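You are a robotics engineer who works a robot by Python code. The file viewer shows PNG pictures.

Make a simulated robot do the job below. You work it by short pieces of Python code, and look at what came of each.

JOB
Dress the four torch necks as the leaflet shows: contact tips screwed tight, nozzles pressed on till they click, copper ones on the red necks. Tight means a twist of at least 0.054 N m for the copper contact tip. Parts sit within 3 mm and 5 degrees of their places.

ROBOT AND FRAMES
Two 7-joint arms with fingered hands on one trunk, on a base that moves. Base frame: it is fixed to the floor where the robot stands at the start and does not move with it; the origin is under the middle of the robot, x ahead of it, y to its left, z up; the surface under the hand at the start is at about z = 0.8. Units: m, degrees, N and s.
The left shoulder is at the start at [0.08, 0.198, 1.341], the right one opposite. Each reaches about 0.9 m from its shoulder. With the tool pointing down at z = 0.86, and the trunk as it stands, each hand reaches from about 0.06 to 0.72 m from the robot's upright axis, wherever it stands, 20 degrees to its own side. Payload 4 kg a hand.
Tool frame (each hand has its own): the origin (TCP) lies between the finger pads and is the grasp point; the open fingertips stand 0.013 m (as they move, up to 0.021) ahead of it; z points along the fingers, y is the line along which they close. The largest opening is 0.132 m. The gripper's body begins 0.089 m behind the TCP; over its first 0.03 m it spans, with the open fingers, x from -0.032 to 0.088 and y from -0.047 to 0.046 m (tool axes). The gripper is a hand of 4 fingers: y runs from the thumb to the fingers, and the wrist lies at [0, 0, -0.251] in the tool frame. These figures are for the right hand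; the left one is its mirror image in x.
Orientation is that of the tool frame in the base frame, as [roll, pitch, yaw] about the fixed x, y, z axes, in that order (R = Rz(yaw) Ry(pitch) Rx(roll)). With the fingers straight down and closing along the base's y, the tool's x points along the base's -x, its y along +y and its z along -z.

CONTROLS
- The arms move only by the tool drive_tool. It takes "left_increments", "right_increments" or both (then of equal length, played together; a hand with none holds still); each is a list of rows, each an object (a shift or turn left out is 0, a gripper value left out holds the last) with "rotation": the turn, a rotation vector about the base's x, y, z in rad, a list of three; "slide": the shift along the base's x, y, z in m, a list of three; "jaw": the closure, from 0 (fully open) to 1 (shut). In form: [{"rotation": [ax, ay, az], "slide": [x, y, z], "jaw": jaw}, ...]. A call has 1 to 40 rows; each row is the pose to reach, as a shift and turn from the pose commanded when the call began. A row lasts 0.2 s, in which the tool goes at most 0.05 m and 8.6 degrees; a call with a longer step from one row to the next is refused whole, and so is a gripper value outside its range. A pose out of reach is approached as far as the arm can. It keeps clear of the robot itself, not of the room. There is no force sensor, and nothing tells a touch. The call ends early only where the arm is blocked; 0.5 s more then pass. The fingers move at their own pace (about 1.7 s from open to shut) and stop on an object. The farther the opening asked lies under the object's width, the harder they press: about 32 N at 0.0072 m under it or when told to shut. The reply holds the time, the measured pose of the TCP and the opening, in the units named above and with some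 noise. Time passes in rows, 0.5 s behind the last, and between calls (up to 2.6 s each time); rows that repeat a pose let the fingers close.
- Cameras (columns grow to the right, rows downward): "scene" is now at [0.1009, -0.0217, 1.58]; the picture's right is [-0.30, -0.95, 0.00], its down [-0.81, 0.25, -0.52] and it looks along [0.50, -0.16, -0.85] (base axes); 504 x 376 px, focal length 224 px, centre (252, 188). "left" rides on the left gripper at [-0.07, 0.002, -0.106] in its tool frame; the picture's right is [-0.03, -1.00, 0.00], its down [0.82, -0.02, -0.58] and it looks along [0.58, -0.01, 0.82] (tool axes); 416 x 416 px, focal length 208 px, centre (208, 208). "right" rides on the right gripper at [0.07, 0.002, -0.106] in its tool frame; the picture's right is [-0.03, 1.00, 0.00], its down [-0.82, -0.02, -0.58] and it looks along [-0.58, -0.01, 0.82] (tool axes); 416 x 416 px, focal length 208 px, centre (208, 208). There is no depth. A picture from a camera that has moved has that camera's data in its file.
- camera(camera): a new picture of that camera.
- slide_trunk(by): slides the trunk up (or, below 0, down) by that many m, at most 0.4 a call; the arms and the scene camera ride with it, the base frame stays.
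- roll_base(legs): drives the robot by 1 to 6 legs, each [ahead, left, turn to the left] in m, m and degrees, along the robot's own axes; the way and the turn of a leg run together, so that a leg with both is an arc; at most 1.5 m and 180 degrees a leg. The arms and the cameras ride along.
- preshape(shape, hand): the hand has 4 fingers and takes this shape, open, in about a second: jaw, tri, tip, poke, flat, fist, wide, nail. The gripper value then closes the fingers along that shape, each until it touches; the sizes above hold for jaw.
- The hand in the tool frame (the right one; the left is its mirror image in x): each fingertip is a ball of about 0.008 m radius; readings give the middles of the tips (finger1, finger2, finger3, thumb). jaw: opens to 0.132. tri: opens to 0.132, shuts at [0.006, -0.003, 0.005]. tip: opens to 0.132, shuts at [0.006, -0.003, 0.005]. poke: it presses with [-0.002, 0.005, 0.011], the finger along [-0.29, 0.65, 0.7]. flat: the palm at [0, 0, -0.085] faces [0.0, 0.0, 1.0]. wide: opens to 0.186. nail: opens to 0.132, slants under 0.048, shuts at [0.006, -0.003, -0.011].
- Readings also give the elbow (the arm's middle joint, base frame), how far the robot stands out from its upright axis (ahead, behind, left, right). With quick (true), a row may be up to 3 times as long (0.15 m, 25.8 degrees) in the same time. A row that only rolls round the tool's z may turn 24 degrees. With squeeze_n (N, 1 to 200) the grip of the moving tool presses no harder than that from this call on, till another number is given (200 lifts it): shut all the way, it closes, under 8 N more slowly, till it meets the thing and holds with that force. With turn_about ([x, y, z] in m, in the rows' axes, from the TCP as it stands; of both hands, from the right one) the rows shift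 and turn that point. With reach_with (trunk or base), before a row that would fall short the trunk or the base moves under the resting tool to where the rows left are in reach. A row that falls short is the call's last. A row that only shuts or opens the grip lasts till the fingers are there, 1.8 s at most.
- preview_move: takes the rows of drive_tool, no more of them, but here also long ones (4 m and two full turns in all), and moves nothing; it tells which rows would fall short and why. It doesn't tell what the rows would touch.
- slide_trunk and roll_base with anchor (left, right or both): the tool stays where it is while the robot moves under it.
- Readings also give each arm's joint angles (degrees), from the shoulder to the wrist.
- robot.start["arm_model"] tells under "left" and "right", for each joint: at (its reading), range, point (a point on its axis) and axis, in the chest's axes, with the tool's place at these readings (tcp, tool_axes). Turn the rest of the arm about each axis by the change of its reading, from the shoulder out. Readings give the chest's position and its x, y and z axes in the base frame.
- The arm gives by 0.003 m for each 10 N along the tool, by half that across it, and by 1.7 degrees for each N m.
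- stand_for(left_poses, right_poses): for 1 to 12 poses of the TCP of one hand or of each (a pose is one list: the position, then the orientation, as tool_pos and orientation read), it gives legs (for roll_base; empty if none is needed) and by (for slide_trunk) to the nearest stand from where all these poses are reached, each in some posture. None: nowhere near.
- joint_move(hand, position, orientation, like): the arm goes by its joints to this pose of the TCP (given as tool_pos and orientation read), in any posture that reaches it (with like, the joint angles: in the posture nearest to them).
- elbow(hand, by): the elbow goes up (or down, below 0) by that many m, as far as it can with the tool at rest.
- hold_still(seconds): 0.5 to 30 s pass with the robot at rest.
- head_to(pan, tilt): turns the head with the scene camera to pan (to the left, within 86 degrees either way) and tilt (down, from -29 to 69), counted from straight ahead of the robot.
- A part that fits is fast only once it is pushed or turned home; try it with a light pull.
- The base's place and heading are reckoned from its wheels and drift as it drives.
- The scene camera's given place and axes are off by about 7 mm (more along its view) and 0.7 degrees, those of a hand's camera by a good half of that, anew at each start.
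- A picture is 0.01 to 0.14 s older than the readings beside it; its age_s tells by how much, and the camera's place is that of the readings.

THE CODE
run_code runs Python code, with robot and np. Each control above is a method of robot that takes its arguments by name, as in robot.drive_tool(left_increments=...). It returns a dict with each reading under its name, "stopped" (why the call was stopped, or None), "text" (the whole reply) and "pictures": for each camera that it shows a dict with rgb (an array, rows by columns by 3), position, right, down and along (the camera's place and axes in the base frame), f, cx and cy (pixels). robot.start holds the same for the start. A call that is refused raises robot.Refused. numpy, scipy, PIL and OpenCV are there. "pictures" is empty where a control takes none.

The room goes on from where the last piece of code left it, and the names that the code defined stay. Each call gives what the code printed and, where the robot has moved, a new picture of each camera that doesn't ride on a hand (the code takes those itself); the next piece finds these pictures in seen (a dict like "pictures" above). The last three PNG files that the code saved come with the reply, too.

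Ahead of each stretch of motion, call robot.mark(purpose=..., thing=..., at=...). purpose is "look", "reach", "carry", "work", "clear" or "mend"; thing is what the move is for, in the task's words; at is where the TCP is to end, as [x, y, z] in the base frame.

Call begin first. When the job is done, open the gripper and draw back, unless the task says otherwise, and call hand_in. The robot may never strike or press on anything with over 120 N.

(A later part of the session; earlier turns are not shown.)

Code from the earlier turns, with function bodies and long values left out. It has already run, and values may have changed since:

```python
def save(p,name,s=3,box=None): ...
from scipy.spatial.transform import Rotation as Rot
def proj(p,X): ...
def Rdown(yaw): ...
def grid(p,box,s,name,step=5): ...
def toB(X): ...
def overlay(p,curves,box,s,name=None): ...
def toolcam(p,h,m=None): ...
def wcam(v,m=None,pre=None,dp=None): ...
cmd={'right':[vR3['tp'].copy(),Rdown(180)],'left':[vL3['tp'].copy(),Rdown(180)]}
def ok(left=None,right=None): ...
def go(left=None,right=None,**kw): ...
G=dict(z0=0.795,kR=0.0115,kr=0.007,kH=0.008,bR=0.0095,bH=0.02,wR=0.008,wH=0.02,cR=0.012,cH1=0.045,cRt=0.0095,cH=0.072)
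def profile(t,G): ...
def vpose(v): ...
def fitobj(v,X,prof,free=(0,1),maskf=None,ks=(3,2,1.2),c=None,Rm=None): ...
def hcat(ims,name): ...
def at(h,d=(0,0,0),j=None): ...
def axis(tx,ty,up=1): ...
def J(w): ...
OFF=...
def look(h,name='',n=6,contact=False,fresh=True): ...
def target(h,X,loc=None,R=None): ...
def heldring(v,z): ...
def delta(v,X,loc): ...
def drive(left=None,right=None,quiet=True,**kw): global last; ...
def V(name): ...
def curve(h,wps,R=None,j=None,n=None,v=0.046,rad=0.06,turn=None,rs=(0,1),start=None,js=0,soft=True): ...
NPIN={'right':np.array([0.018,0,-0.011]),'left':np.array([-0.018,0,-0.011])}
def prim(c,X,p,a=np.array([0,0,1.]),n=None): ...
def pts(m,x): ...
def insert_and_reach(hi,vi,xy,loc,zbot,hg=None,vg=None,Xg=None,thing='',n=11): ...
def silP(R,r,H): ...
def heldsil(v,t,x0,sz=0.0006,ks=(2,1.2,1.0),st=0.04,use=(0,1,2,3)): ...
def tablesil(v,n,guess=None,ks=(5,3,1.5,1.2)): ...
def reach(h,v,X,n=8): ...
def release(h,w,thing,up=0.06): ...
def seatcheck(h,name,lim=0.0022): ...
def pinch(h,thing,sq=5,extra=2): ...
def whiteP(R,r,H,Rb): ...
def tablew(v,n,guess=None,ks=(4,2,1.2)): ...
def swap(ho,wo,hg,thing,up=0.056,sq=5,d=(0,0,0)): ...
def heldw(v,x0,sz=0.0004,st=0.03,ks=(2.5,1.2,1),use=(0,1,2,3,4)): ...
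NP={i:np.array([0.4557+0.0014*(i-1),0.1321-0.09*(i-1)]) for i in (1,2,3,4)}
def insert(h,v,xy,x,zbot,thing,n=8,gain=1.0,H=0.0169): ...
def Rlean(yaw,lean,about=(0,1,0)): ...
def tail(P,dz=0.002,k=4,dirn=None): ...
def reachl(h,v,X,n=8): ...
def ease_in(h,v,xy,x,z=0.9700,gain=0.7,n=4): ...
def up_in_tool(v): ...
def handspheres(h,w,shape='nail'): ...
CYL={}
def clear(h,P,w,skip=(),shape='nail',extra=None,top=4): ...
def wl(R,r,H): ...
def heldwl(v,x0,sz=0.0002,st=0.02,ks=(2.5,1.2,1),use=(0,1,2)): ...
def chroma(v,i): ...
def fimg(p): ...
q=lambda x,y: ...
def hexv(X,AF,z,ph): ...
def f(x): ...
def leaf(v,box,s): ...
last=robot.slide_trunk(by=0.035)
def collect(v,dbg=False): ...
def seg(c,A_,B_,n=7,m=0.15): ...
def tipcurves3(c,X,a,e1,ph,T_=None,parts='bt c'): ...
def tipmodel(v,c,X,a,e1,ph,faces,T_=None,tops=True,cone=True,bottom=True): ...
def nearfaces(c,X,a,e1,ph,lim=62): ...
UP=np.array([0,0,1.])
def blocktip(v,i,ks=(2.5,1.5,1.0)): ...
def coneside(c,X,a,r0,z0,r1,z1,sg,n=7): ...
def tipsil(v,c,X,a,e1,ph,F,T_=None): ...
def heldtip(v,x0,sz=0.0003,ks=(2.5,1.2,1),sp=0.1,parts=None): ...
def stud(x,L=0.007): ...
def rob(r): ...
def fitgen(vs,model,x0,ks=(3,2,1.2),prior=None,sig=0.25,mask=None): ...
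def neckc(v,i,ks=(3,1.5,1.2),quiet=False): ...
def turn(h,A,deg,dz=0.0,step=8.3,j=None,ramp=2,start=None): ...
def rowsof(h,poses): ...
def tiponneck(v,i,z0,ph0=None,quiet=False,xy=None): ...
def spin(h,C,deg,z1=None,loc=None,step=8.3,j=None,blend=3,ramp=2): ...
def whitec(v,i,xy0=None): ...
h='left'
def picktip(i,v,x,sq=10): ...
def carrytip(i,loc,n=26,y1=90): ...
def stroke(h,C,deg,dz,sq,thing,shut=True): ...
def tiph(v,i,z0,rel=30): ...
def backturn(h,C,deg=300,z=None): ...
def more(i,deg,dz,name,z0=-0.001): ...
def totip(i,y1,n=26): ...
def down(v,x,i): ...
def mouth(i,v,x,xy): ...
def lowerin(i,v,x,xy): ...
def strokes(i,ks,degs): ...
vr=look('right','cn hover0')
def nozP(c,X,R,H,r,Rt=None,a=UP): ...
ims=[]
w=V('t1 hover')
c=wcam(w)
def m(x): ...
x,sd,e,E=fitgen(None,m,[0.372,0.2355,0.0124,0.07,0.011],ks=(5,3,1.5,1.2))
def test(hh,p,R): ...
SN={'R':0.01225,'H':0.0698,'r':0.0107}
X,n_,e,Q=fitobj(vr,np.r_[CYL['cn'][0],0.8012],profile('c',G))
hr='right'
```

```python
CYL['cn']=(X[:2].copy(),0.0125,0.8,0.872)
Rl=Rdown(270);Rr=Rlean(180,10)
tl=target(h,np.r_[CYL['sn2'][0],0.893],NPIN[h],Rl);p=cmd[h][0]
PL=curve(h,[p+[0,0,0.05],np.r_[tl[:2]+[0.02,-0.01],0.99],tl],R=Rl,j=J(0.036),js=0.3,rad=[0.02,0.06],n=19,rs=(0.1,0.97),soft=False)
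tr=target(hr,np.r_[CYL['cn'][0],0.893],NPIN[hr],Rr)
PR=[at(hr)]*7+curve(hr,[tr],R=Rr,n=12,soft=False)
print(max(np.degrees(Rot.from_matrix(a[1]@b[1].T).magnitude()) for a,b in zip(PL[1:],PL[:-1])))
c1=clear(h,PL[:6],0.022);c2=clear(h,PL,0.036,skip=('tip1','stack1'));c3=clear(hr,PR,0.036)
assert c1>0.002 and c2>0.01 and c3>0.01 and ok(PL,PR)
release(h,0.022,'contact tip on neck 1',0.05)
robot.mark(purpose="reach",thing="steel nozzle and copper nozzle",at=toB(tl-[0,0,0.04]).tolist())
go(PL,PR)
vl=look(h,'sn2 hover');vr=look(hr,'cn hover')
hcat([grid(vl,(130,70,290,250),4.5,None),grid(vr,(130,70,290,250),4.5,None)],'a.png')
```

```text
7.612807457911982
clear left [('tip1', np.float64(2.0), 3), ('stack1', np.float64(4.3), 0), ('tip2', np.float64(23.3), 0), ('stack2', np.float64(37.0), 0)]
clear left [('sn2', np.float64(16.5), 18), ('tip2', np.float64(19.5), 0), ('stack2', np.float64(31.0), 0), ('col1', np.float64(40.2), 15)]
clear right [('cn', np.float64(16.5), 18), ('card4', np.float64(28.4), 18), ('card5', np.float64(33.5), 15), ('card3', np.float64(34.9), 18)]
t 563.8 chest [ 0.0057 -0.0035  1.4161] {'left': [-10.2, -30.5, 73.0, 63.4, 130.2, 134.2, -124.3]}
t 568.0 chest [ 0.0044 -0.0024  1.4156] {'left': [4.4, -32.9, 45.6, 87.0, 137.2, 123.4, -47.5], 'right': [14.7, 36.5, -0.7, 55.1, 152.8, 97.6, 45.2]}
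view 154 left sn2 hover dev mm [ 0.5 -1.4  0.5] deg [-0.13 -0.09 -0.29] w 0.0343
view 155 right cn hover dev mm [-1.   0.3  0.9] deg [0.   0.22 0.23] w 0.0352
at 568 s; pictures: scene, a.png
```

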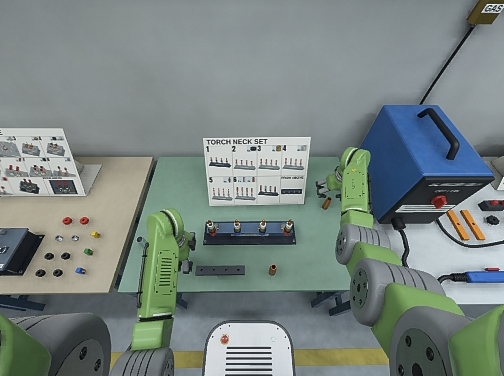

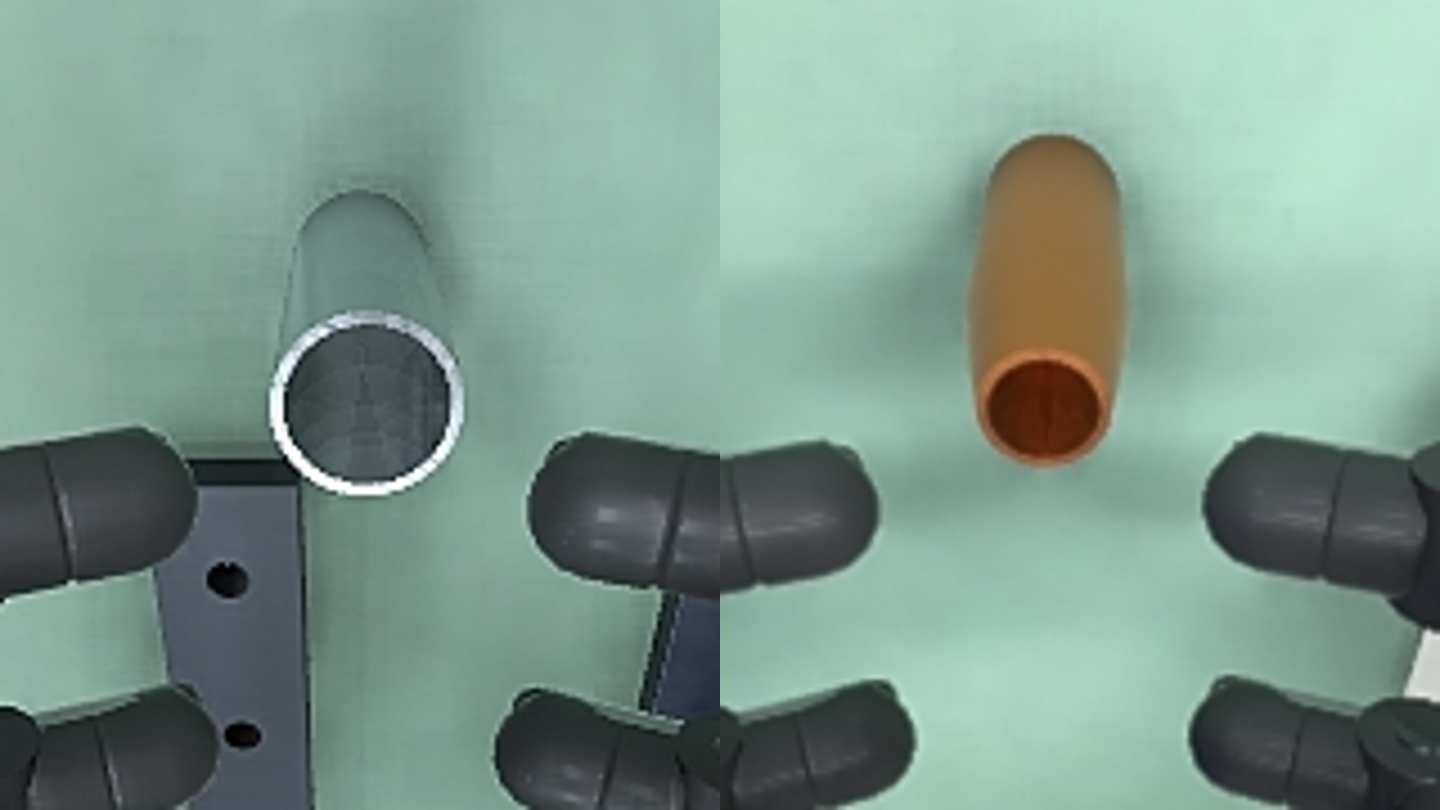

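```python
CN={'R':0.0123,'H':0.070,'r':0.0068,'Rt':0.0083,'H1':0.0494}
def nozmodel(v,c,X,a,t,D=None,bottom=True,sides=True,zs=0.036):
    D=D or (SN if t=='s' else CN);L=[]
    if bottom: L.append((v,prim(c,X,('arc',D['R'],0,-68,68),a,n=22),0))
    if t=='s': L+=[(v,prim(c,X,('arc',D['R'],D['H'],0,350),a,n=30),-1),(v,prim(c,X,('arc',D['r'],D['H'],0,350),a,n=30),1)]
    else: L+=[(v,prim(c,X,('arc',D['Rt'],D['H'],125,235),a,n=12),0),(v,prim(c,X,('arc',D['r'],D['H'],0,350),a,n=30),1)]
    if sides and t=='c': L+=[(v,prim(c,X,('side',D['R'],0.004,zs,s),a,n=10),0) for s in (1,-1)]
    return L
def nozfree(v,t,xy):
    c=wcam(v);D=SN if t=='s' else CN
    def m(x):
        E=dict(D,R=x[2],H=x[3],r=x[4],Rt=x[5]);return nozmodel(v,c,np.r_[x[:2],0.8012],UP,t,E)
    x,sd,e,E=fitgen(None,m,[*xy,D['R'],D['H'],D['r'],D.get('Rt',0.012)],ks=(4,2,1.2,1),prior=lambda x:(x[5]-D.get('Rt',0.012))/0.01);print(t,(x*1000).round(2),e);return x,pts(m,x)
xs,P1=nozfree(vl,'s',CYL['sn2'][0]);xc,P2=nozfree(vr,'c',CYL['cn'][0])
hcat([overlay(vl,[P1],(170,100,250,200),8),overlay(vr,[P2],(165,90,245,190),8)],'a.png')
```

```text
s [372.78 237.36  12.21  70.11  10.61  12.  ] 0.19300376121244484
c [ 624.18 -336.45   12.28   70.31    7.5     7.49] 0.13216998875636807
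at 568 s; pictures: a.png
```

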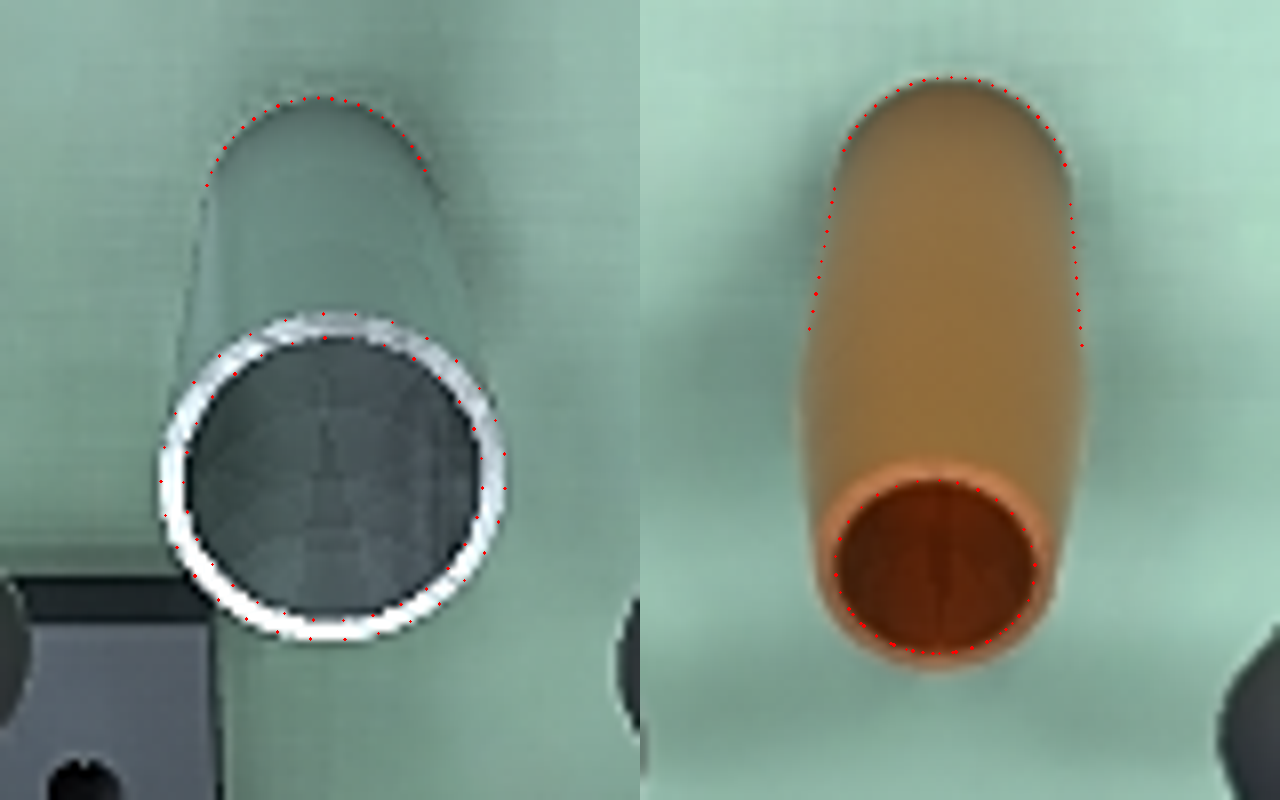

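```python
SN.update(R=0.01222,H=0.0701,r=0.0106);CN.update(R=0.01226,H=0.0702,r=0.0075,Rt=0.009)
def noztable(v,t,xy):
    c=wcam(v);m=lambda x:nozmodel(v,c,np.r_[x[:2],0.8012+x[2]],UP,t,zs=0.025)
    x,sd,e,E=fitgen(None,m,[*xy,0],ks=(4,2,1.2,1),prior=lambda x:x[2]/0.0003);tp,tRm=vpose(v)
    print(t,(x*1000).round(2),'rms',round(e,2),'grip pt in tool',(tRm.T@(np.r_[x[:2],0.8012+x[2]+GZ[t]]-tp)*1000).round(2));return x,pts(m,x)
GZ={'s':0.050,'c':0.042}
PIN2={'left':np.array([-0.0185,-0.0003,-0.011]),'right':np.array([0.018,0,-0.011])}
def downn(hh,v,xy,t,n=8):
    d=delta(v,np.r_[xy,0.8012+GZ[t]],PIN2[hh]);p=cmd[hh][0];print(hh,'d',(d*1000).round(1));assert np.abs(d[:2]).max()<0.006
    return curve(hh,[p+np.r_[d[:2],-0.012],p+d],n=n)
PL=downn(h,vl,xs[:2],'s');PR=downn(hr,vr,xc[:2],'c')
go(PL,PR)
vl=look(h,'sn2 at');vr=look(hr,'cn at')
xs,P1=noztable(vl,'s',xs[:2]);xc,P2=noztable(vr,'c',xc[:2])
hcat([overlay(vl,[P1],(140,110,280,260),5),overlay(vr,[P2],(140,110,280,260),5)],'a.png')
```

```text
left d [  0.3   2.  -42.1]
right d [  0.6   0.1 -50.4]
t 570.1 chest [ 0.0047 -0.0024  1.4156] {'left': [4.9, -29.3, 39.0, 83.7, 142.4, 114.1, -42.4], 'right': [14.7, 42.2, -6.5, 43.6, 159.0, 82.6, 50.7]}
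view 156 left sn2 at dev mm [-0.3 -0.2  0.2] deg [-0.15 -0.01  0.26] w 0.0343
view 157 right cn at dev mm [-0.7 -0.2 -0.4] deg [0.02 0.19 0.23] w 0.0352
s [372.34 237.54  -0.49] rms 0.28 grip pt in tool [-18.01  -0.41 -10.67]
c [ 624.51 -336.48   -0.65] rms 0.3 grip pt in tool [ 17.86   0.2  -11.06]
at 570 s; pictures: scene, a.png
```

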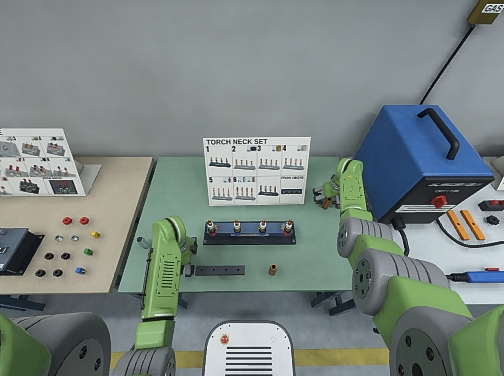

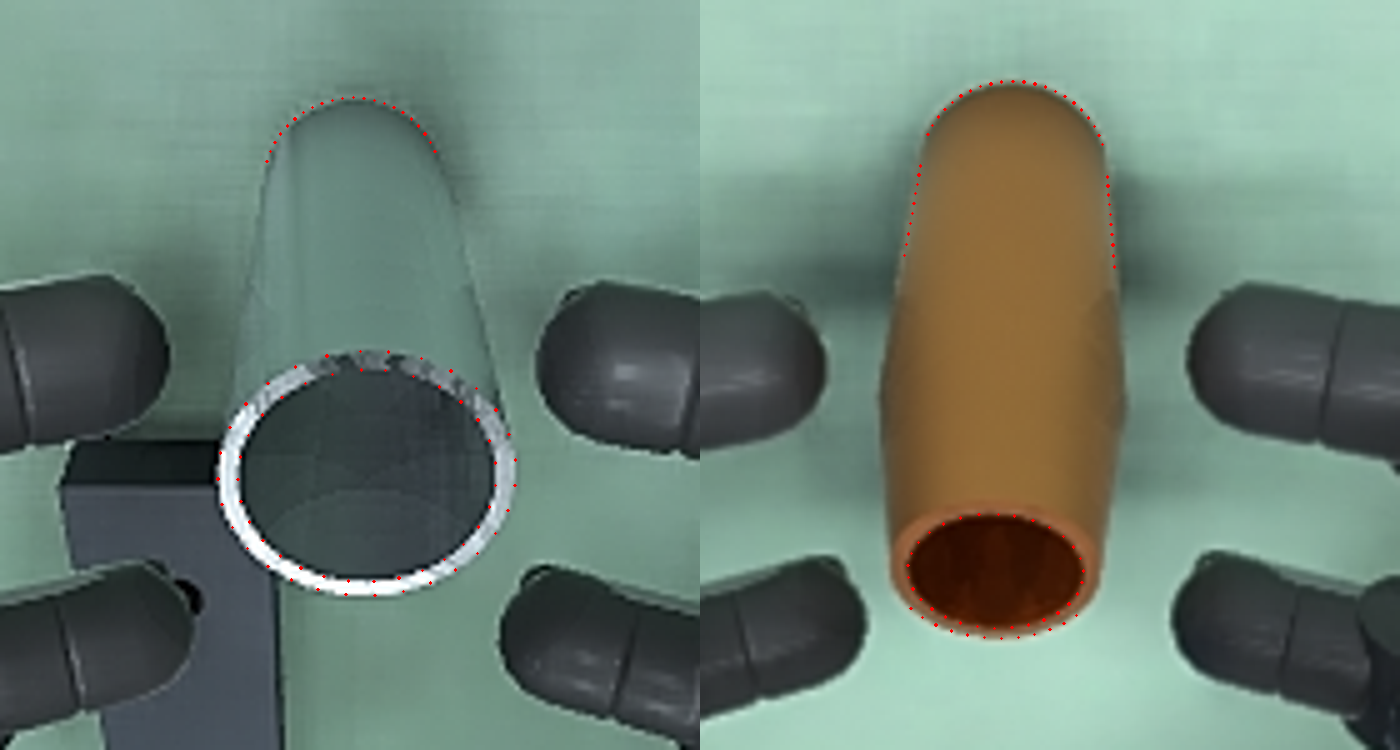

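```python
robot.mark(purpose="reach",thing="steel nozzle and copper nozzle",at=toB(cmd[h][0]).tolist())
r=drive([at(h,j=1.0),at(h),at(h)],[at(hr,j=1.0),at(hr),at(hr)],squeeze_n=10)
print(r['left_fingertips'],r['right_fingertips'])
def heldnoz(v,t,x0=None,ks=(3,1.5,1.2,1),sz=0.0004,quiet=False,**kw):
    """x: bottom centre in tool, tilt of the axis in tool"""
    c=toolcam(v,v['h'])
    if x0 is None:
        u=up_in_tool(v);x0=np.r_[PIN2[v['h']]-axis(u[0],u[1],-1)*(GZ[t]+0.0003),u]
    x0=np.array(x0);m=lambda x:nozmodel(v,c,x[:3],axis(x[3],x[4],-1),t,zs=0.025,**kw)
    x,sd,e,E=fitgen(None,m,x0,ks=ks,prior=lambda x:np.r_[(x[2]-x0[2])/sz,(x[3:5]-x0[3:5])/0.05])
    a=vpose(v)[1]@axis(x[3],x[4],-1)
    if not quiet: print(v['name'],'bottom in tool',(x[:3]*1000).round(2),'sd',(sd[:3]*1000).round(2),'world tilt deg',np.degrees(a[:2]).round(2),'rms',round(e,2))
    return x,pts(m,x)
heldnoz(vl,'s');heldnoz(vr,'c')
vl=look(h,'sn2 grip');vr=look(hr,'cn grip')
xl,P1=heldnoz(vl,'s');xr,P2=heldnoz(vr,'c')
hcat([overlay(vl,[P1],(140,110,280,260),5),overlay(vr,[P2],(140,110,280,260),5)],'a.png')
```

```text
t 571.8 chest [ 0.0045 -0.0023  1.4156] {'left': [4.9, -29.4, 39.1, 83.8, 142.4, 114.2, -42.4], 'right': [14.7, 42.2, -6.5, 43.6, 159.0, 82.6, 50.7]}
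[[-0.0177, 0.0185, -0.0111], [0.0182, 0.0069, -0.0111], [0.018, -0.0066, -0.0113], [-0.0179, -0.0211, -0.0114]] [[0.0181, 0.0191, -0.0105], [-0.0183, 0.0067, -0.0103], [-0.0178, -0.0067, -0.0115], [0.0177, -0.0203, -0.011]]
sn2 at bottom in tool [-17.74  -0.61  39.35] sd [0.09 0.12 0.15] world tilt deg [-0.23  0.2 ] rms 0.21
cn at bottom in tool [24.91  0.07 30.45] sd [0.1  0.09 0.2 ] world tilt deg [-0.06  0.07] rms 0.31
view 158 left sn2 grip dev mm [-0.5 -0.4  0.6] deg [-0.15 -0.02  0.26] w 0.0124
view 159 right cn grip dev mm [-0.7 -0.1 -0.2] deg [0.02 0.18 0.23] w 0.0137
sn2 grip bottom in tool [-17.97  -1.11  39.79] sd [0.09 0.11 0.15] world tilt deg [-0.5   0.22] rms 0.2
cn grip bottom in tool [25.03  0.14 30.46] sd [0.1  0.09 0.2 ] world tilt deg [-0.11 -0.06] rms 0.31
at 572 s; pictures: scene, a.png
```

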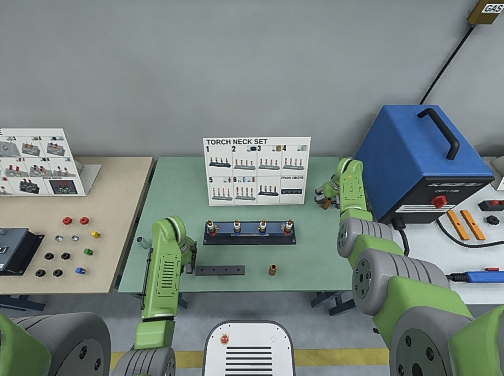

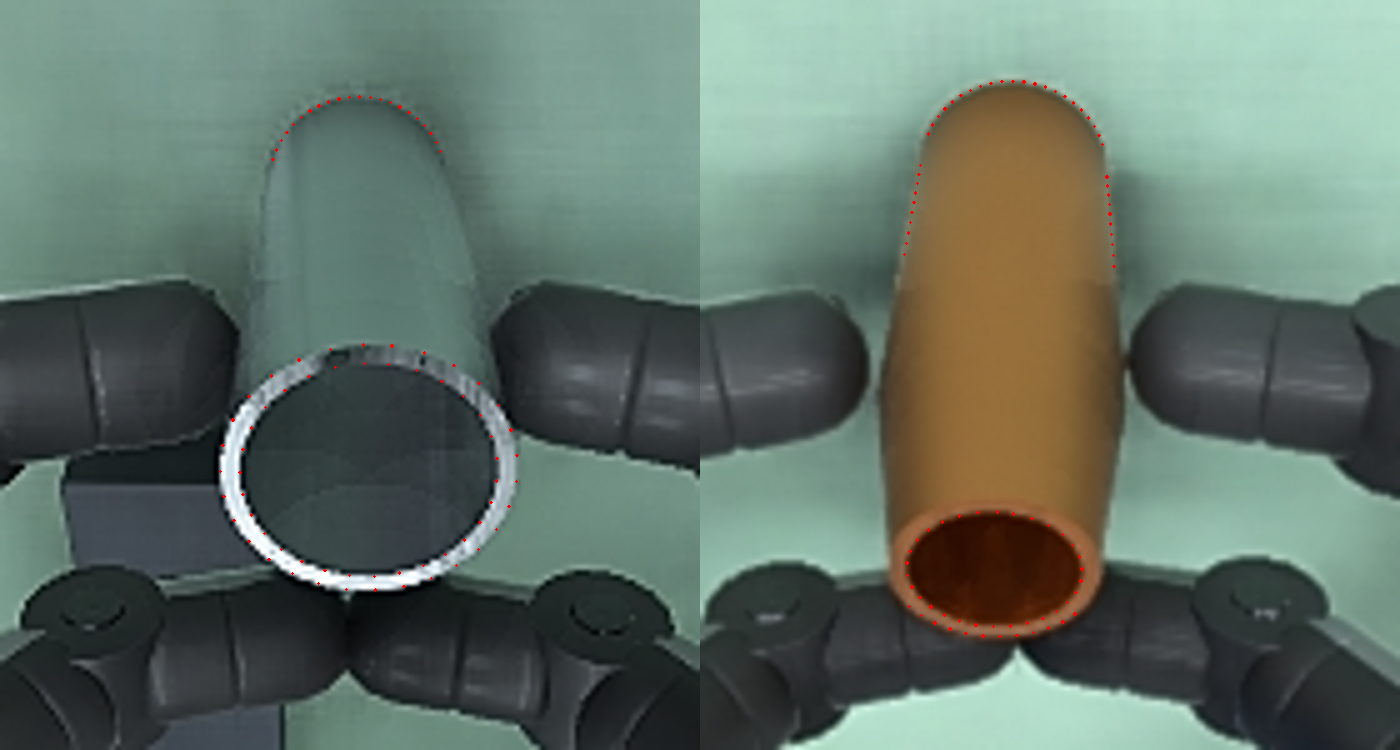

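```python
def nozex(x): 
    a=axis(x[3],x[4],-1);return np.array([[*(x[:3]+a*z),0.0125] for z in (0.008,0.02,0.035,0.05,0.06)])
def carryn(hh,x,i,via,n,zb=1.0035,R=None,rad=(0.06,0.05,0.012)):
    loc=x[:3];R0_=cmd[hh][1];X0=cmd[hh][0]+OFF[hh][0]+R0_@loc;X1=np.r_[NP[i],zb]
    Q=curve(hh,[X0+[0,0,0.09]]+via+[X1+[0,0,0.016],X1],R=R,rad=list(rad),n=n,start=(X0,R0_),rs=(0.15,0.85))
    Q=[(X0+(X-X0)*s,R_,None) for (X,R_,_),s in zip(Q,[0.6,0.85]+[1]*n)]
    return [(X-R_@loc-OFF[hh][0],R_,None) for X,R_,_ in Q]
PL=carryn(h,xl,2,[np.array([0.405,0.15,1.02])],22)
PR=carryn(hr,xr,4,[np.array([0.52,-0.22,1.02])],22)
for hh,P,xx,sk in ((h,PL,xl,'sn2'),(hr,PR,xr,'cn')):
    clear(hh,P,0.024,extra=nozex(xx),skip=(sk,'table'),top=5);print(max(np.linalg.norm(a[0]-b[0]) for a,b in zip(P[1:],P[:-1])),P[0][0]-cmd[hh][0],P[-1][0])
print(ok(PL,PR))
print(ok(PL+[(PL[-1][0]-[0,0,z],PL[-1][1],None) for z in (0.04,0.085)],PR))
```

```text
clear left [('tip2', np.float64(1.5), 21), ('tip1', np.float64(26.9), 7), ('block', np.float64(29.2), 0), ('stack2', np.float64(30.0), 21), ('stack1', np.float64(38.9), 6)]
0.029062973240911994 [0.    0.    0.003] [0.4571 0.0253 1.0415]
clear right [('tip4', np.float64(1.5), 21), ('card3', np.float64(23.8), 0), ('card2', np.float64(24.8), 0), ('card4', np.float64(29.2), 2), ('stack4', np.float64(30.0), 21)]
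0.031027908374491823 [0.     0.     0.0032] [ 0.4801 -0.1377  1.0373]
True
True
at 572 s; pictures: scene
```

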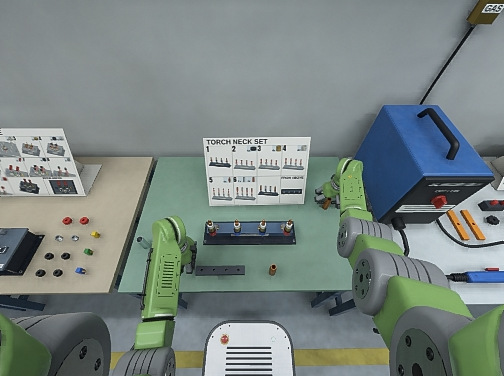

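```python
robot.mark(purpose="carry",thing="steel nozzle to blue neck 2, copper nozzle to red neck 4",at=toB(PL[-1][0]).tolist())
go(PL,PR);CYL.pop('sn2');CYL.pop('cn')
vl=look(h,'n2 hover s');vr=look(hr,'n4 hover c')
xl,P1=heldnoz(vl,'s',xl);xr,P2=heldnoz(vr,'c',xr)
xyl,Q1=neckc(vl,2);xyr,Q2=neckc(vr,4)
print(delta(vl,np.r_[xyl,0.9965],xl[:3])*1000,delta(vr,np.r_[xyr,0.9965],xr[:3])*1000)
hcat([overlay(vl,[P1,Q1],(160,60,260,240),5),overlay(vr,[P2,Q2],(155,60,255,240),5)],'a.png')
```

```text
t 576.5 chest [ 0.0042 -0.0023  1.4156] {'left': [-24.7, -12.8, 68.1, 62.4, 108.1, 161.4, -47.0], 'right': [-10.4, -10.3, 43.7, 94.1, 105.4, 162.1, 26.5]}
view 160 left n2 hover s dev mm [-0.4 -0.7 -0.1] deg [-0.11  0.02  0.19] w 0.008
view 161 right n4 hover c dev mm [-1.1  1.6  0.1] deg [0.02 0.14 0.21] w 0.0089
n2 hover s bottom in tool [-18.77   0.59  39.78] sd [0.11 0.11 0.18] world tilt deg [ 0.03 -0.23] rms 0.41
n4 hover c bottom in tool [25.15  1.59 30.49] sd [0.16 0.08 0.2 ] world tilt deg [ 1.24 -0.41] rms 0.3
neck 2 vs map [-0.24  0.45] rms 0.24 in tool [-18.74  -1.06  74.78]
neck 4 vs map [-0.2  -0.17] rms 0.14 in tool [30.58 -0.97 65.1 ]
[ 1.6845  0.0137 -6.9965] [ 0.6012 -2.535  -7.0314]
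at 577 s; pictures: scene, a.png
```

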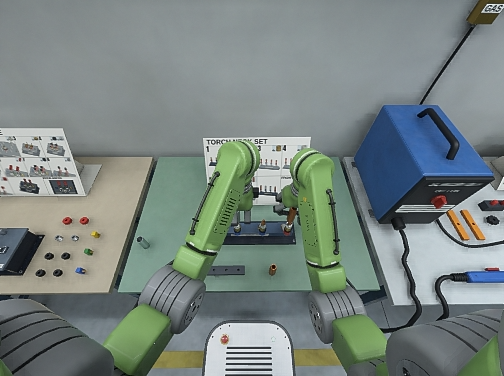

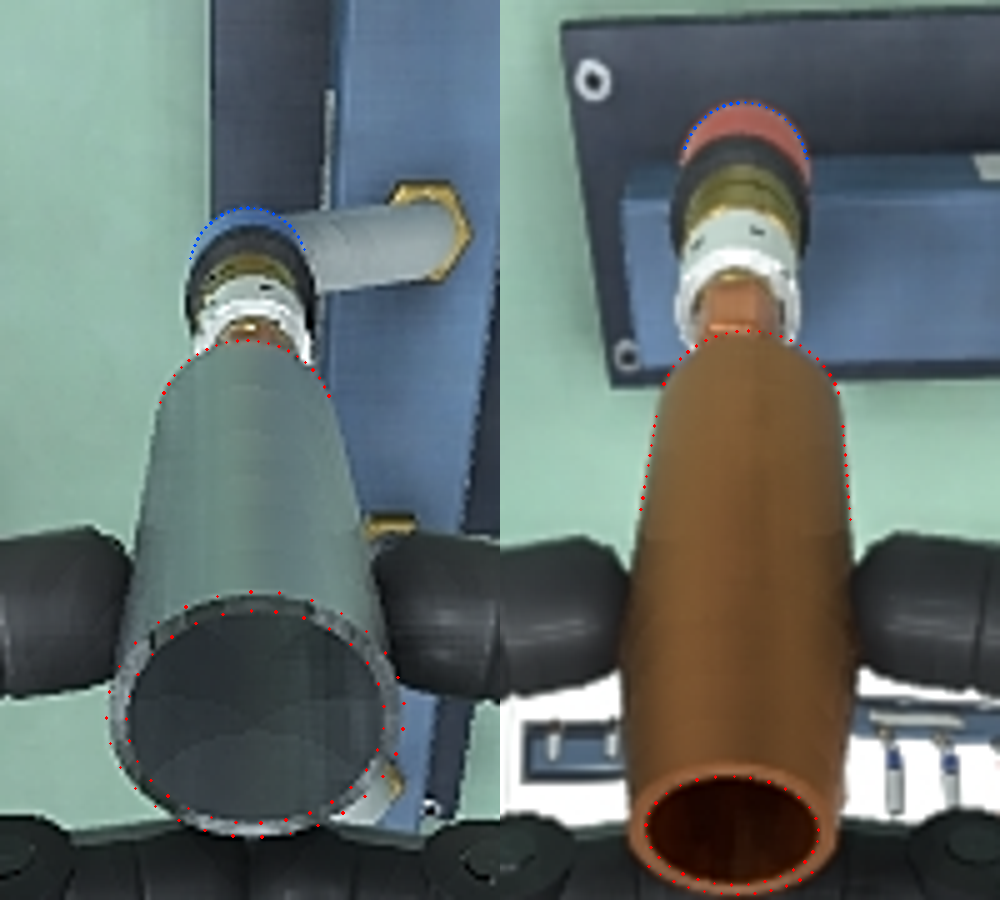

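```python
def lowern(hh,v,x,xy,z,i,t,name,gain=0.85,n=7,contact=False,purpose="carry"):
    d=delta(v,np.r_[xy,z],x[:3]);d[:2]*=gain;p=cmd[hh][0];print('d',(d*1000).round(2))
    s=0.25*np.arange(1,n+1)/n+0.75*(1-np.cos(np.pi*np.arange(1,n+1)/n))/2
    P=[(p+np.r_[d[:2]*min(1,(k+1)/2),d[2]*u],cmd[hh][1],None) for k,u in enumerate(s)]
    robot.mark(purpose=purpose,thing=f"{'steel' if t=='s' else 'copper'} nozzle on neck {i}",at=toB(P[-1][0]).tolist())
    go(**{hh:P})
    return shown(hh,x,i,t,name,contact)
def shown(hh,x,i,t,name,contact=False,**kw):
    v=look(hh,name,contact=contact);x,P1=heldnoz(v,t,x,**kw);xy,Q1=neckc(v,i)
    tp,tRm=vpose(v);B=tp+tRm@x[:3];print('bottom z',round(B[2],4),'off axis mm',((B[:2]-xy)*1000).round(2),'cmd z',round(cmd[hh][0][2],4))
    hcat([overlay(v,[P1,Q1],(160,70,260,240),5),grid(v,(180,80,235,150),12,None)],'a.png');return v,x,xy
vl,xl,xyl=lowern(h,vl,xl,xyl,0.970,2,'s','n2 s mouth')
```

```text
d [  1.43   0.01 -33.5 ]
t 578.2 chest [ 0.0044 -0.0023  1.4156] {'left': [-24.7, -9.5, 56.7, 68.5, 113.7, 155.2, -41.3]}
view 162 left n2 s mouth dev mm [ 0.  -2.7  0.8] deg [-0.07  0.06  0.21] w 0.008
n2 s mouth bottom in tool [-18.77   0.58  39.6 ] sd [0.11 0.11 0.19] world tilt deg [-0.07 -0.15] rms 0.44
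neck 2 vs map [-0.16  0.11] rms 0.3 in tool [-19.56   0.49  41.78]
bottom z 0.9707 off axis mm [-0.09 -0.79] cmd z 1.008
at 578 s; pictures: scene, a.png
```

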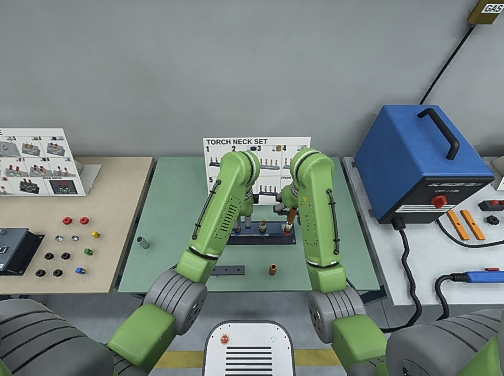

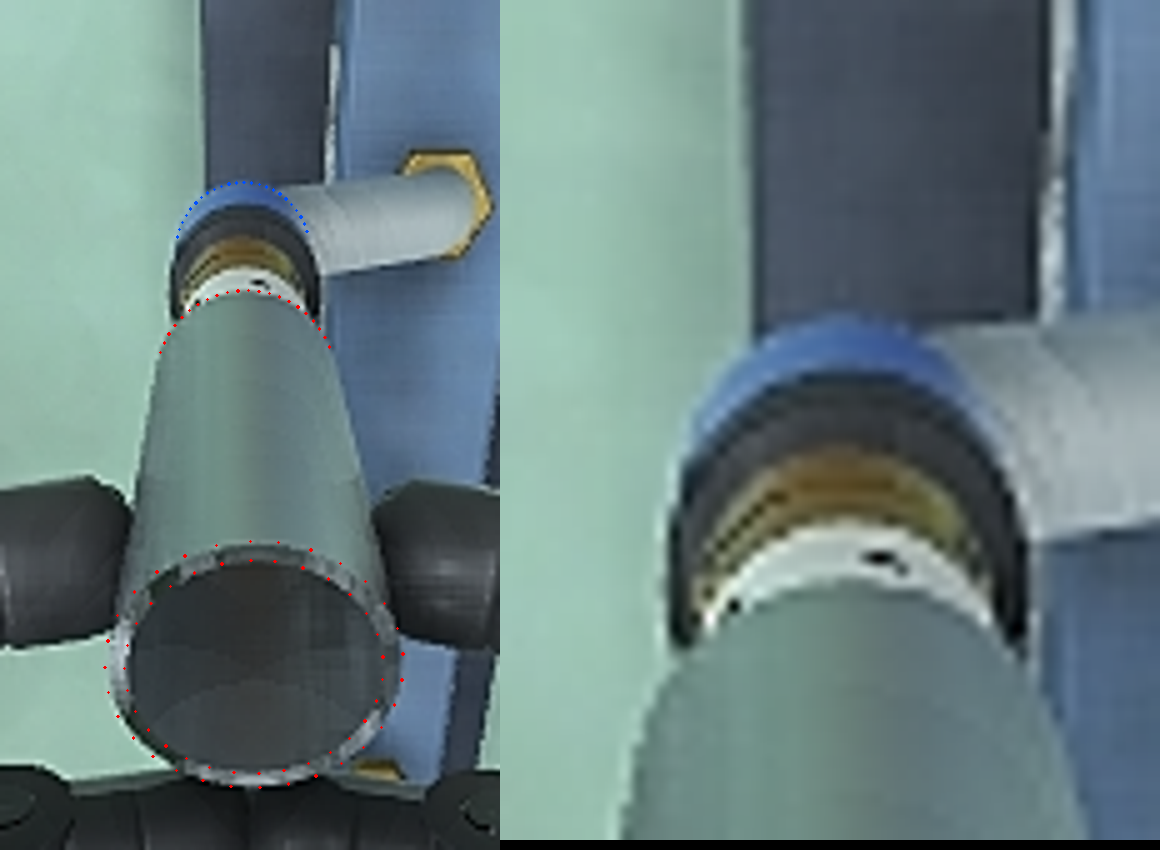

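```python
vl,xl,xyl=lowern(h,vl,xl,xyl,0.9515,2,'s','n2 s white',gain=0.75,n=6)
```

```text
d [  0.07   0.59 -19.18]
t 579.8 chest [ 0.0043 -0.0023  1.4156] {'left': [-24.6, -8.3, 51.1, 71.3, 117.4, 151.0, -37.9]}
view 163 left n2 s white dev mm [ 0.1 -0.7  0.1] deg [-0.19 -0.02  0.16] w 0.008
n2 s white bottom in tool [-18.92   0.63  39.31] sd [0.11 0.12 0.19] world tilt deg [-0.15 -0.03] rms 0.47
neck 2 vs map [0.07 0.57] rms 0.17 in tool [-18.31   0.36  22.18]
bottom z 0.9514 off axis mm [-0.25  0.62] cmd z 0.9888
at 580 s; pictures: scene, a.png
```

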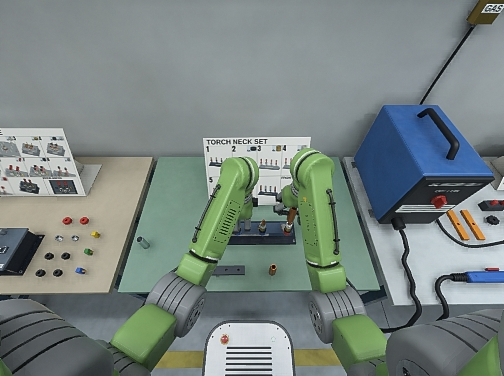

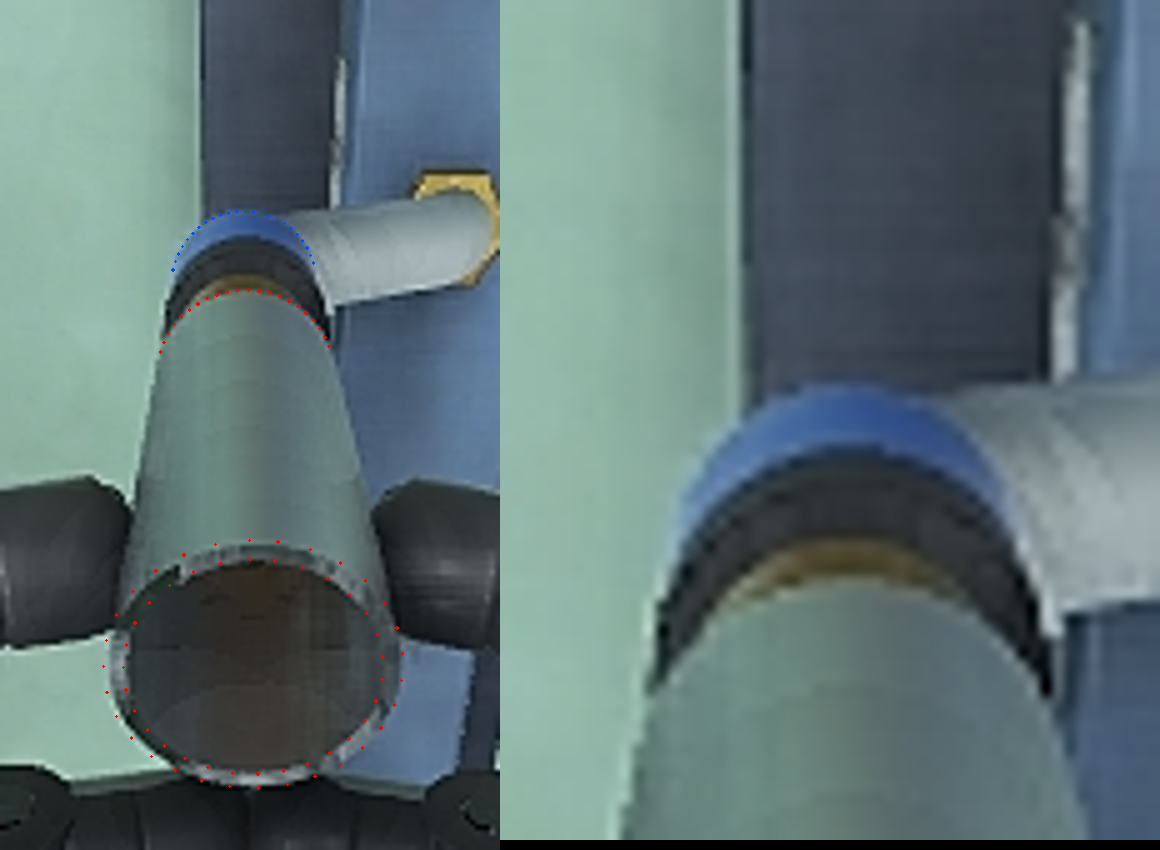

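```python
vl,xl,xyl=lowern(h,vl,xl,xyl,0.934,2,'s','n2 s brass',gain=0.75,n=6,contact=True)
```

```text
d [  0.19  -0.46 -17.38]
t 581.2 chest [ 0.0051 -0.0038  1.4156] {'left': [-24.7, -6.8, 47.0, 72.5, 120.2, 147.4, -34.9]}
view 164 left n2 s brass dev mm [ 0.8 -2.1  2.7] deg [-0.07 -0.15  0.15] w 0.0087
n2 s brass bottom in tool [-20.18   0.93  38.92] sd [0.1  0.12 0.19] world tilt deg [ 0.05 -1.75] rms 0.41
neck 2 vs map [-0.24 -0.33] rms 0.13 in tool [-19.58   1.57   7.46]
bottom z 0.937 off axis mm [0.77 0.64] cmd z 0.9714
at 581 s; pictures: scene, a.png
```

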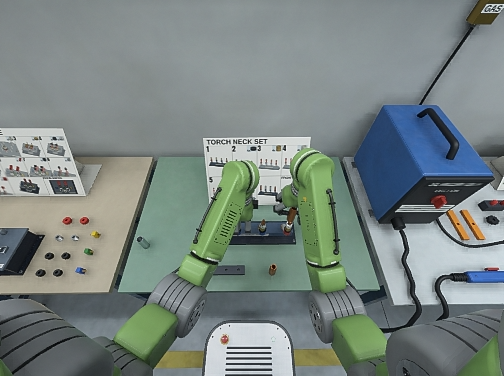

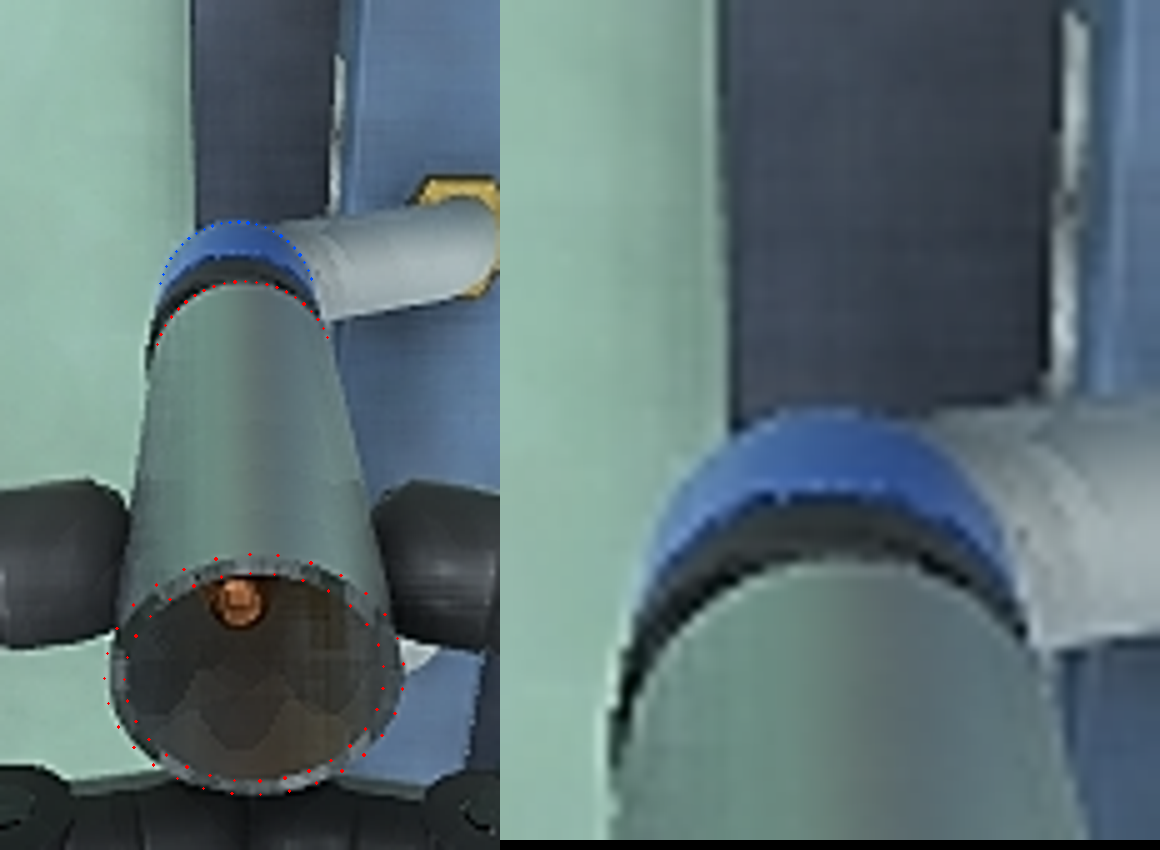

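```python
def press(hh,dxy,dz,i,t,n=6,sq=30):
    p=cmd[hh][0];s=0.4*np.arange(1,n+1)/n+0.6*(1-np.cos(np.pi*np.arange(1,n+1)/n))/2
    P=[(p+np.r_[np.array(dxy),0],cmd[hh][1],None)]+[(p+np.r_[dxy,-dz*u],cmd[hh][1],None) for u in s]
    robot.mark(purpose="work",thing=f"{'steel' if t=='s' else 'copper'} nozzle on neck {i}: press on till it clicks",at=toB(P[-1][0]).tolist())
    go(**{hh:P},squeeze_n=sq)
press(h,[-0.0005,0.0009],0.010,2,'s')
vl,xl,xyl=shown(h,xl,2,'s','n2 s press1',True,sz=0.002);print(last['left_fingertips'])
```

```text
t 582.7 chest [ 0.0045 -0.0038  1.4156] {'left': [-24.7, -6.5, 45.3, 73.2, 121.5, 145.6, -33.5]}
view 165 left n2 s press1 dev mm [ 1.2 -1.8  6.3] deg [-0.05 -0.39  0.23] w 0.0068
n2 s press1 bottom in tool [-19.27   0.98  38.75] sd [0.11 0.13 0.21] world tilt deg [-0.66 -0.94] rms 0.39
neck 2 vs map [-0.39 -0.13] rms 0.08 in tool [-18.62   1.57   1.09]
bottom z 0.9308 off axis mm [0.88 0.71] cmd z 0.9614
[[-0.018, 0.0182, -0.0107], [0.0177, 0.0052, -0.0107], [0.018, -0.0043, -0.0108], [-0.0182, -0.0165, -0.0113]]
at 583 s; pictures: scene, a.png
```

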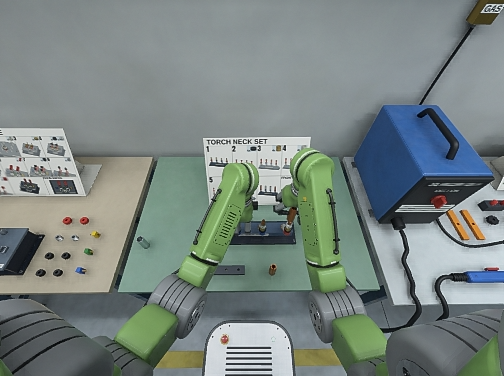

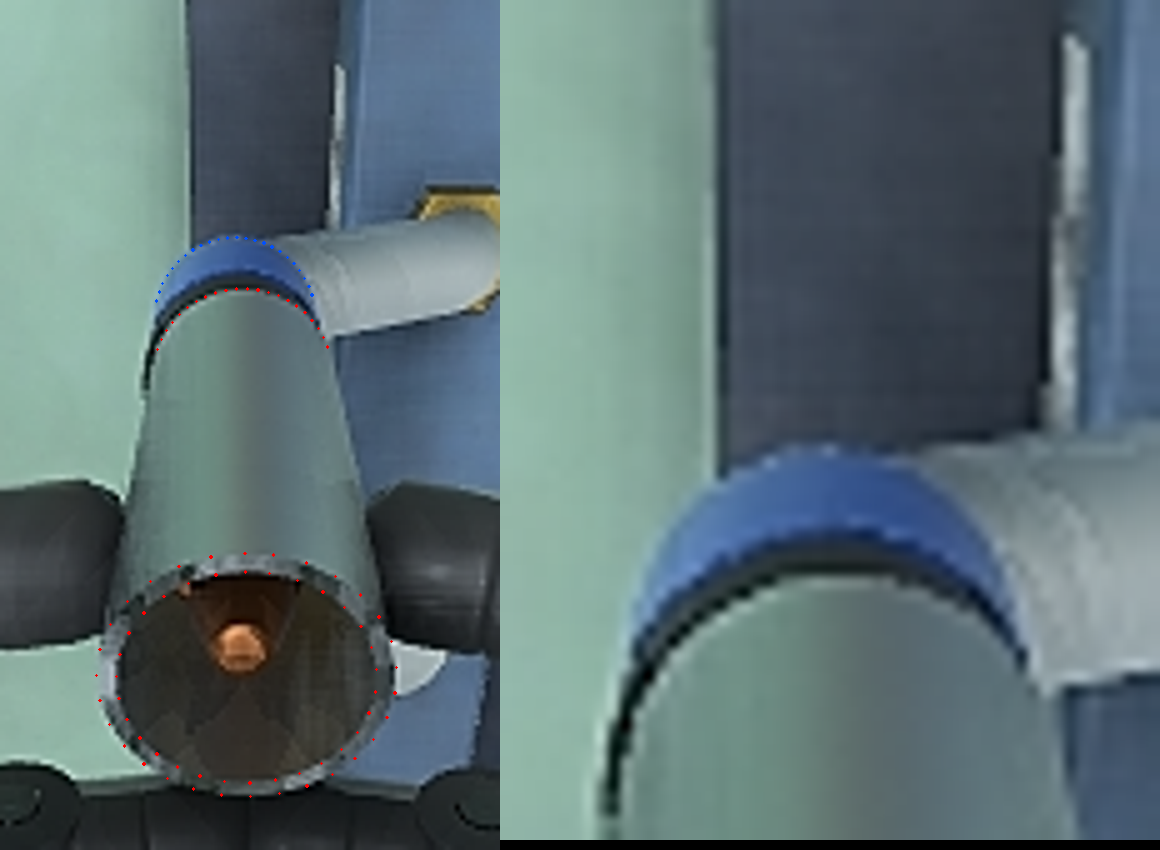

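```python
def depth(v,i,x,quiet=False):
    """nozzle rim over the top of the contact tip, from one picture"""
    c=wcam(v);xy,_=neckc(v,i,quiet=True);tp,tRm=vpose(v);a=tRm@axis(x[3],x[4],-1);B=tp+tRm@x[:3];top=B+a*0.0701
    m=lambda q:[(v,prim(c,np.r_[xy+tRm[:2,1]*q[1],q[0]],('arc',0.0026,0,0,340),n=18),-1)]
    best=None
    for z0 in (0.994,0.996,0.998):
        q,sd,e,E=fitgen(None,m,[z0,0],ks=(3,2,1.2))
        fr=np.mean(E[0][2]);sc=e+1-fr
        if best is None or sc<best[0]: best=(sc,q,e)
    _,q,e=best
    if not quiet: print(v['name'],'tip top z',round(q[0],4),'side',round(q[1]*1000,2),'rms',round(e,2),'rim over tip mm',round((top[2]-q[0])*1000,2),'rim off axis',((top[:2]-xy)*1000).round(2))
    return top[2]-q[0],pts(m,q)
for n in ('n2 s brass','n2 s press1'):
    w=V(n);xx,_=heldnoz(w,'s',xl,sz=0.002,quiet=True);depth(w,2,xx)
press(h,[-0.0002,0.0003],0.005,2,'s',n=4)
vl,xl,xyl=shown(h,xl,2,'s','n2 s press2',True,sz=0.002);_,Pd=depth(vl,2,xl);print(last['left_fingertips'])
hcat([grid(V('n2 s press1'),(170,105,250,235),7,None),overlay(vl,[Pd],(170,105,250,235),7)],'a.png')
```

```text
n2 s brass tip top z 0.9944 side -1.41 rms 0.42 rim over tip mm 12.97 rim off axis [ 0.73 -1.33]
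n2 s press1 tip top z 0.9963 side -0.11 rms 0.56 rim over tip mm 4.71 rim off axis [ 0.05 -0.35]
t 584.0 chest [ 0.0005 -0.0029  1.4161] {'left': [-24.6, -6.0, 44.6, 73.1, 121.8, 144.9, -33.0]}
view 166 left n2 s press2 dev mm [ 1.7 -1.1 10.6] deg [ 0.09 -0.47  0.27] w 0.0076
n2 s press2 bottom in tool [-18.76   1.52  37.3 ] sd [0.11 0.13 0.19] world tilt deg [-0.37  0.3 ] rms 0.36
neck 2 vs map [-0.58  0.3 ] rms 0.1 in tool [-18.02   2.03   0.42]
bottom z 0.9316 off axis mm [0.85 0.88] cmd z 0.9564
n2 s press2 tip top z 0.9964 side 0.61 rms 0.45 rim over tip mm 5.35 rim off axis [0.4  1.25]
[[-0.0185, 0.0187, -0.0119], [0.0177, 0.0052, -0.0107], [0.018, -0.0043, -0.0108], [-0.0182, -0.0165, -0.0113]]
at 584 s; pictures: scene, a.png
```

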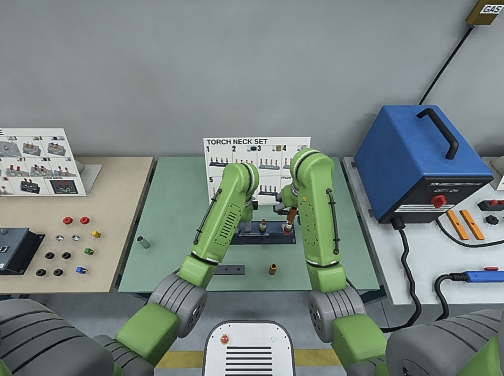

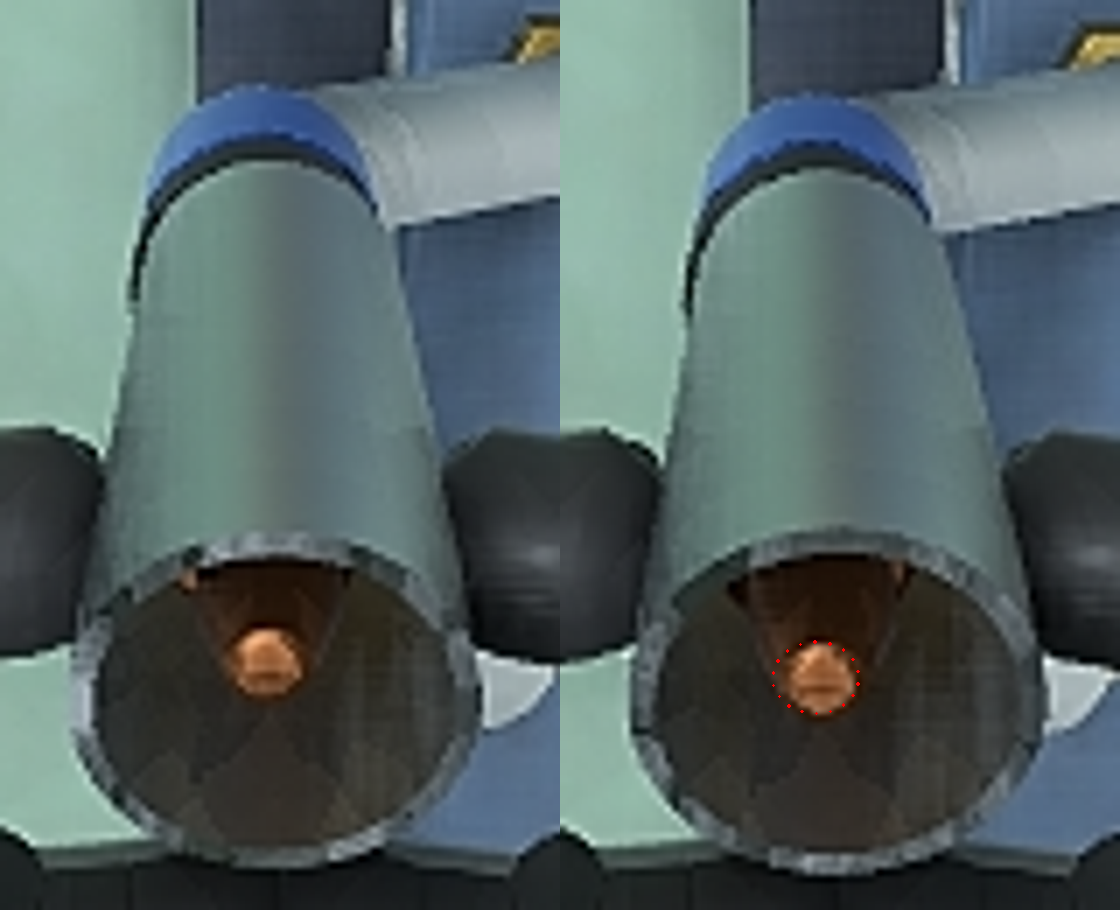

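```python
vr=look(hr,'n4 hover c2',n=10);c=wcam(vr)
print(proj(c,np.array([np.r_[NP[2],0.928],np.r_[NP[3],0.928]])))
save(vr,'a.png',2)
```

```text
view 167 right n4 hover c2 dev mm [-2.3  1.3  1.6] deg [0.   0.04 0.25] w 0.0089
[[402.331   98.4304]
 [301.8404 101.9069]]
at 584 s; pictures: a.png
```

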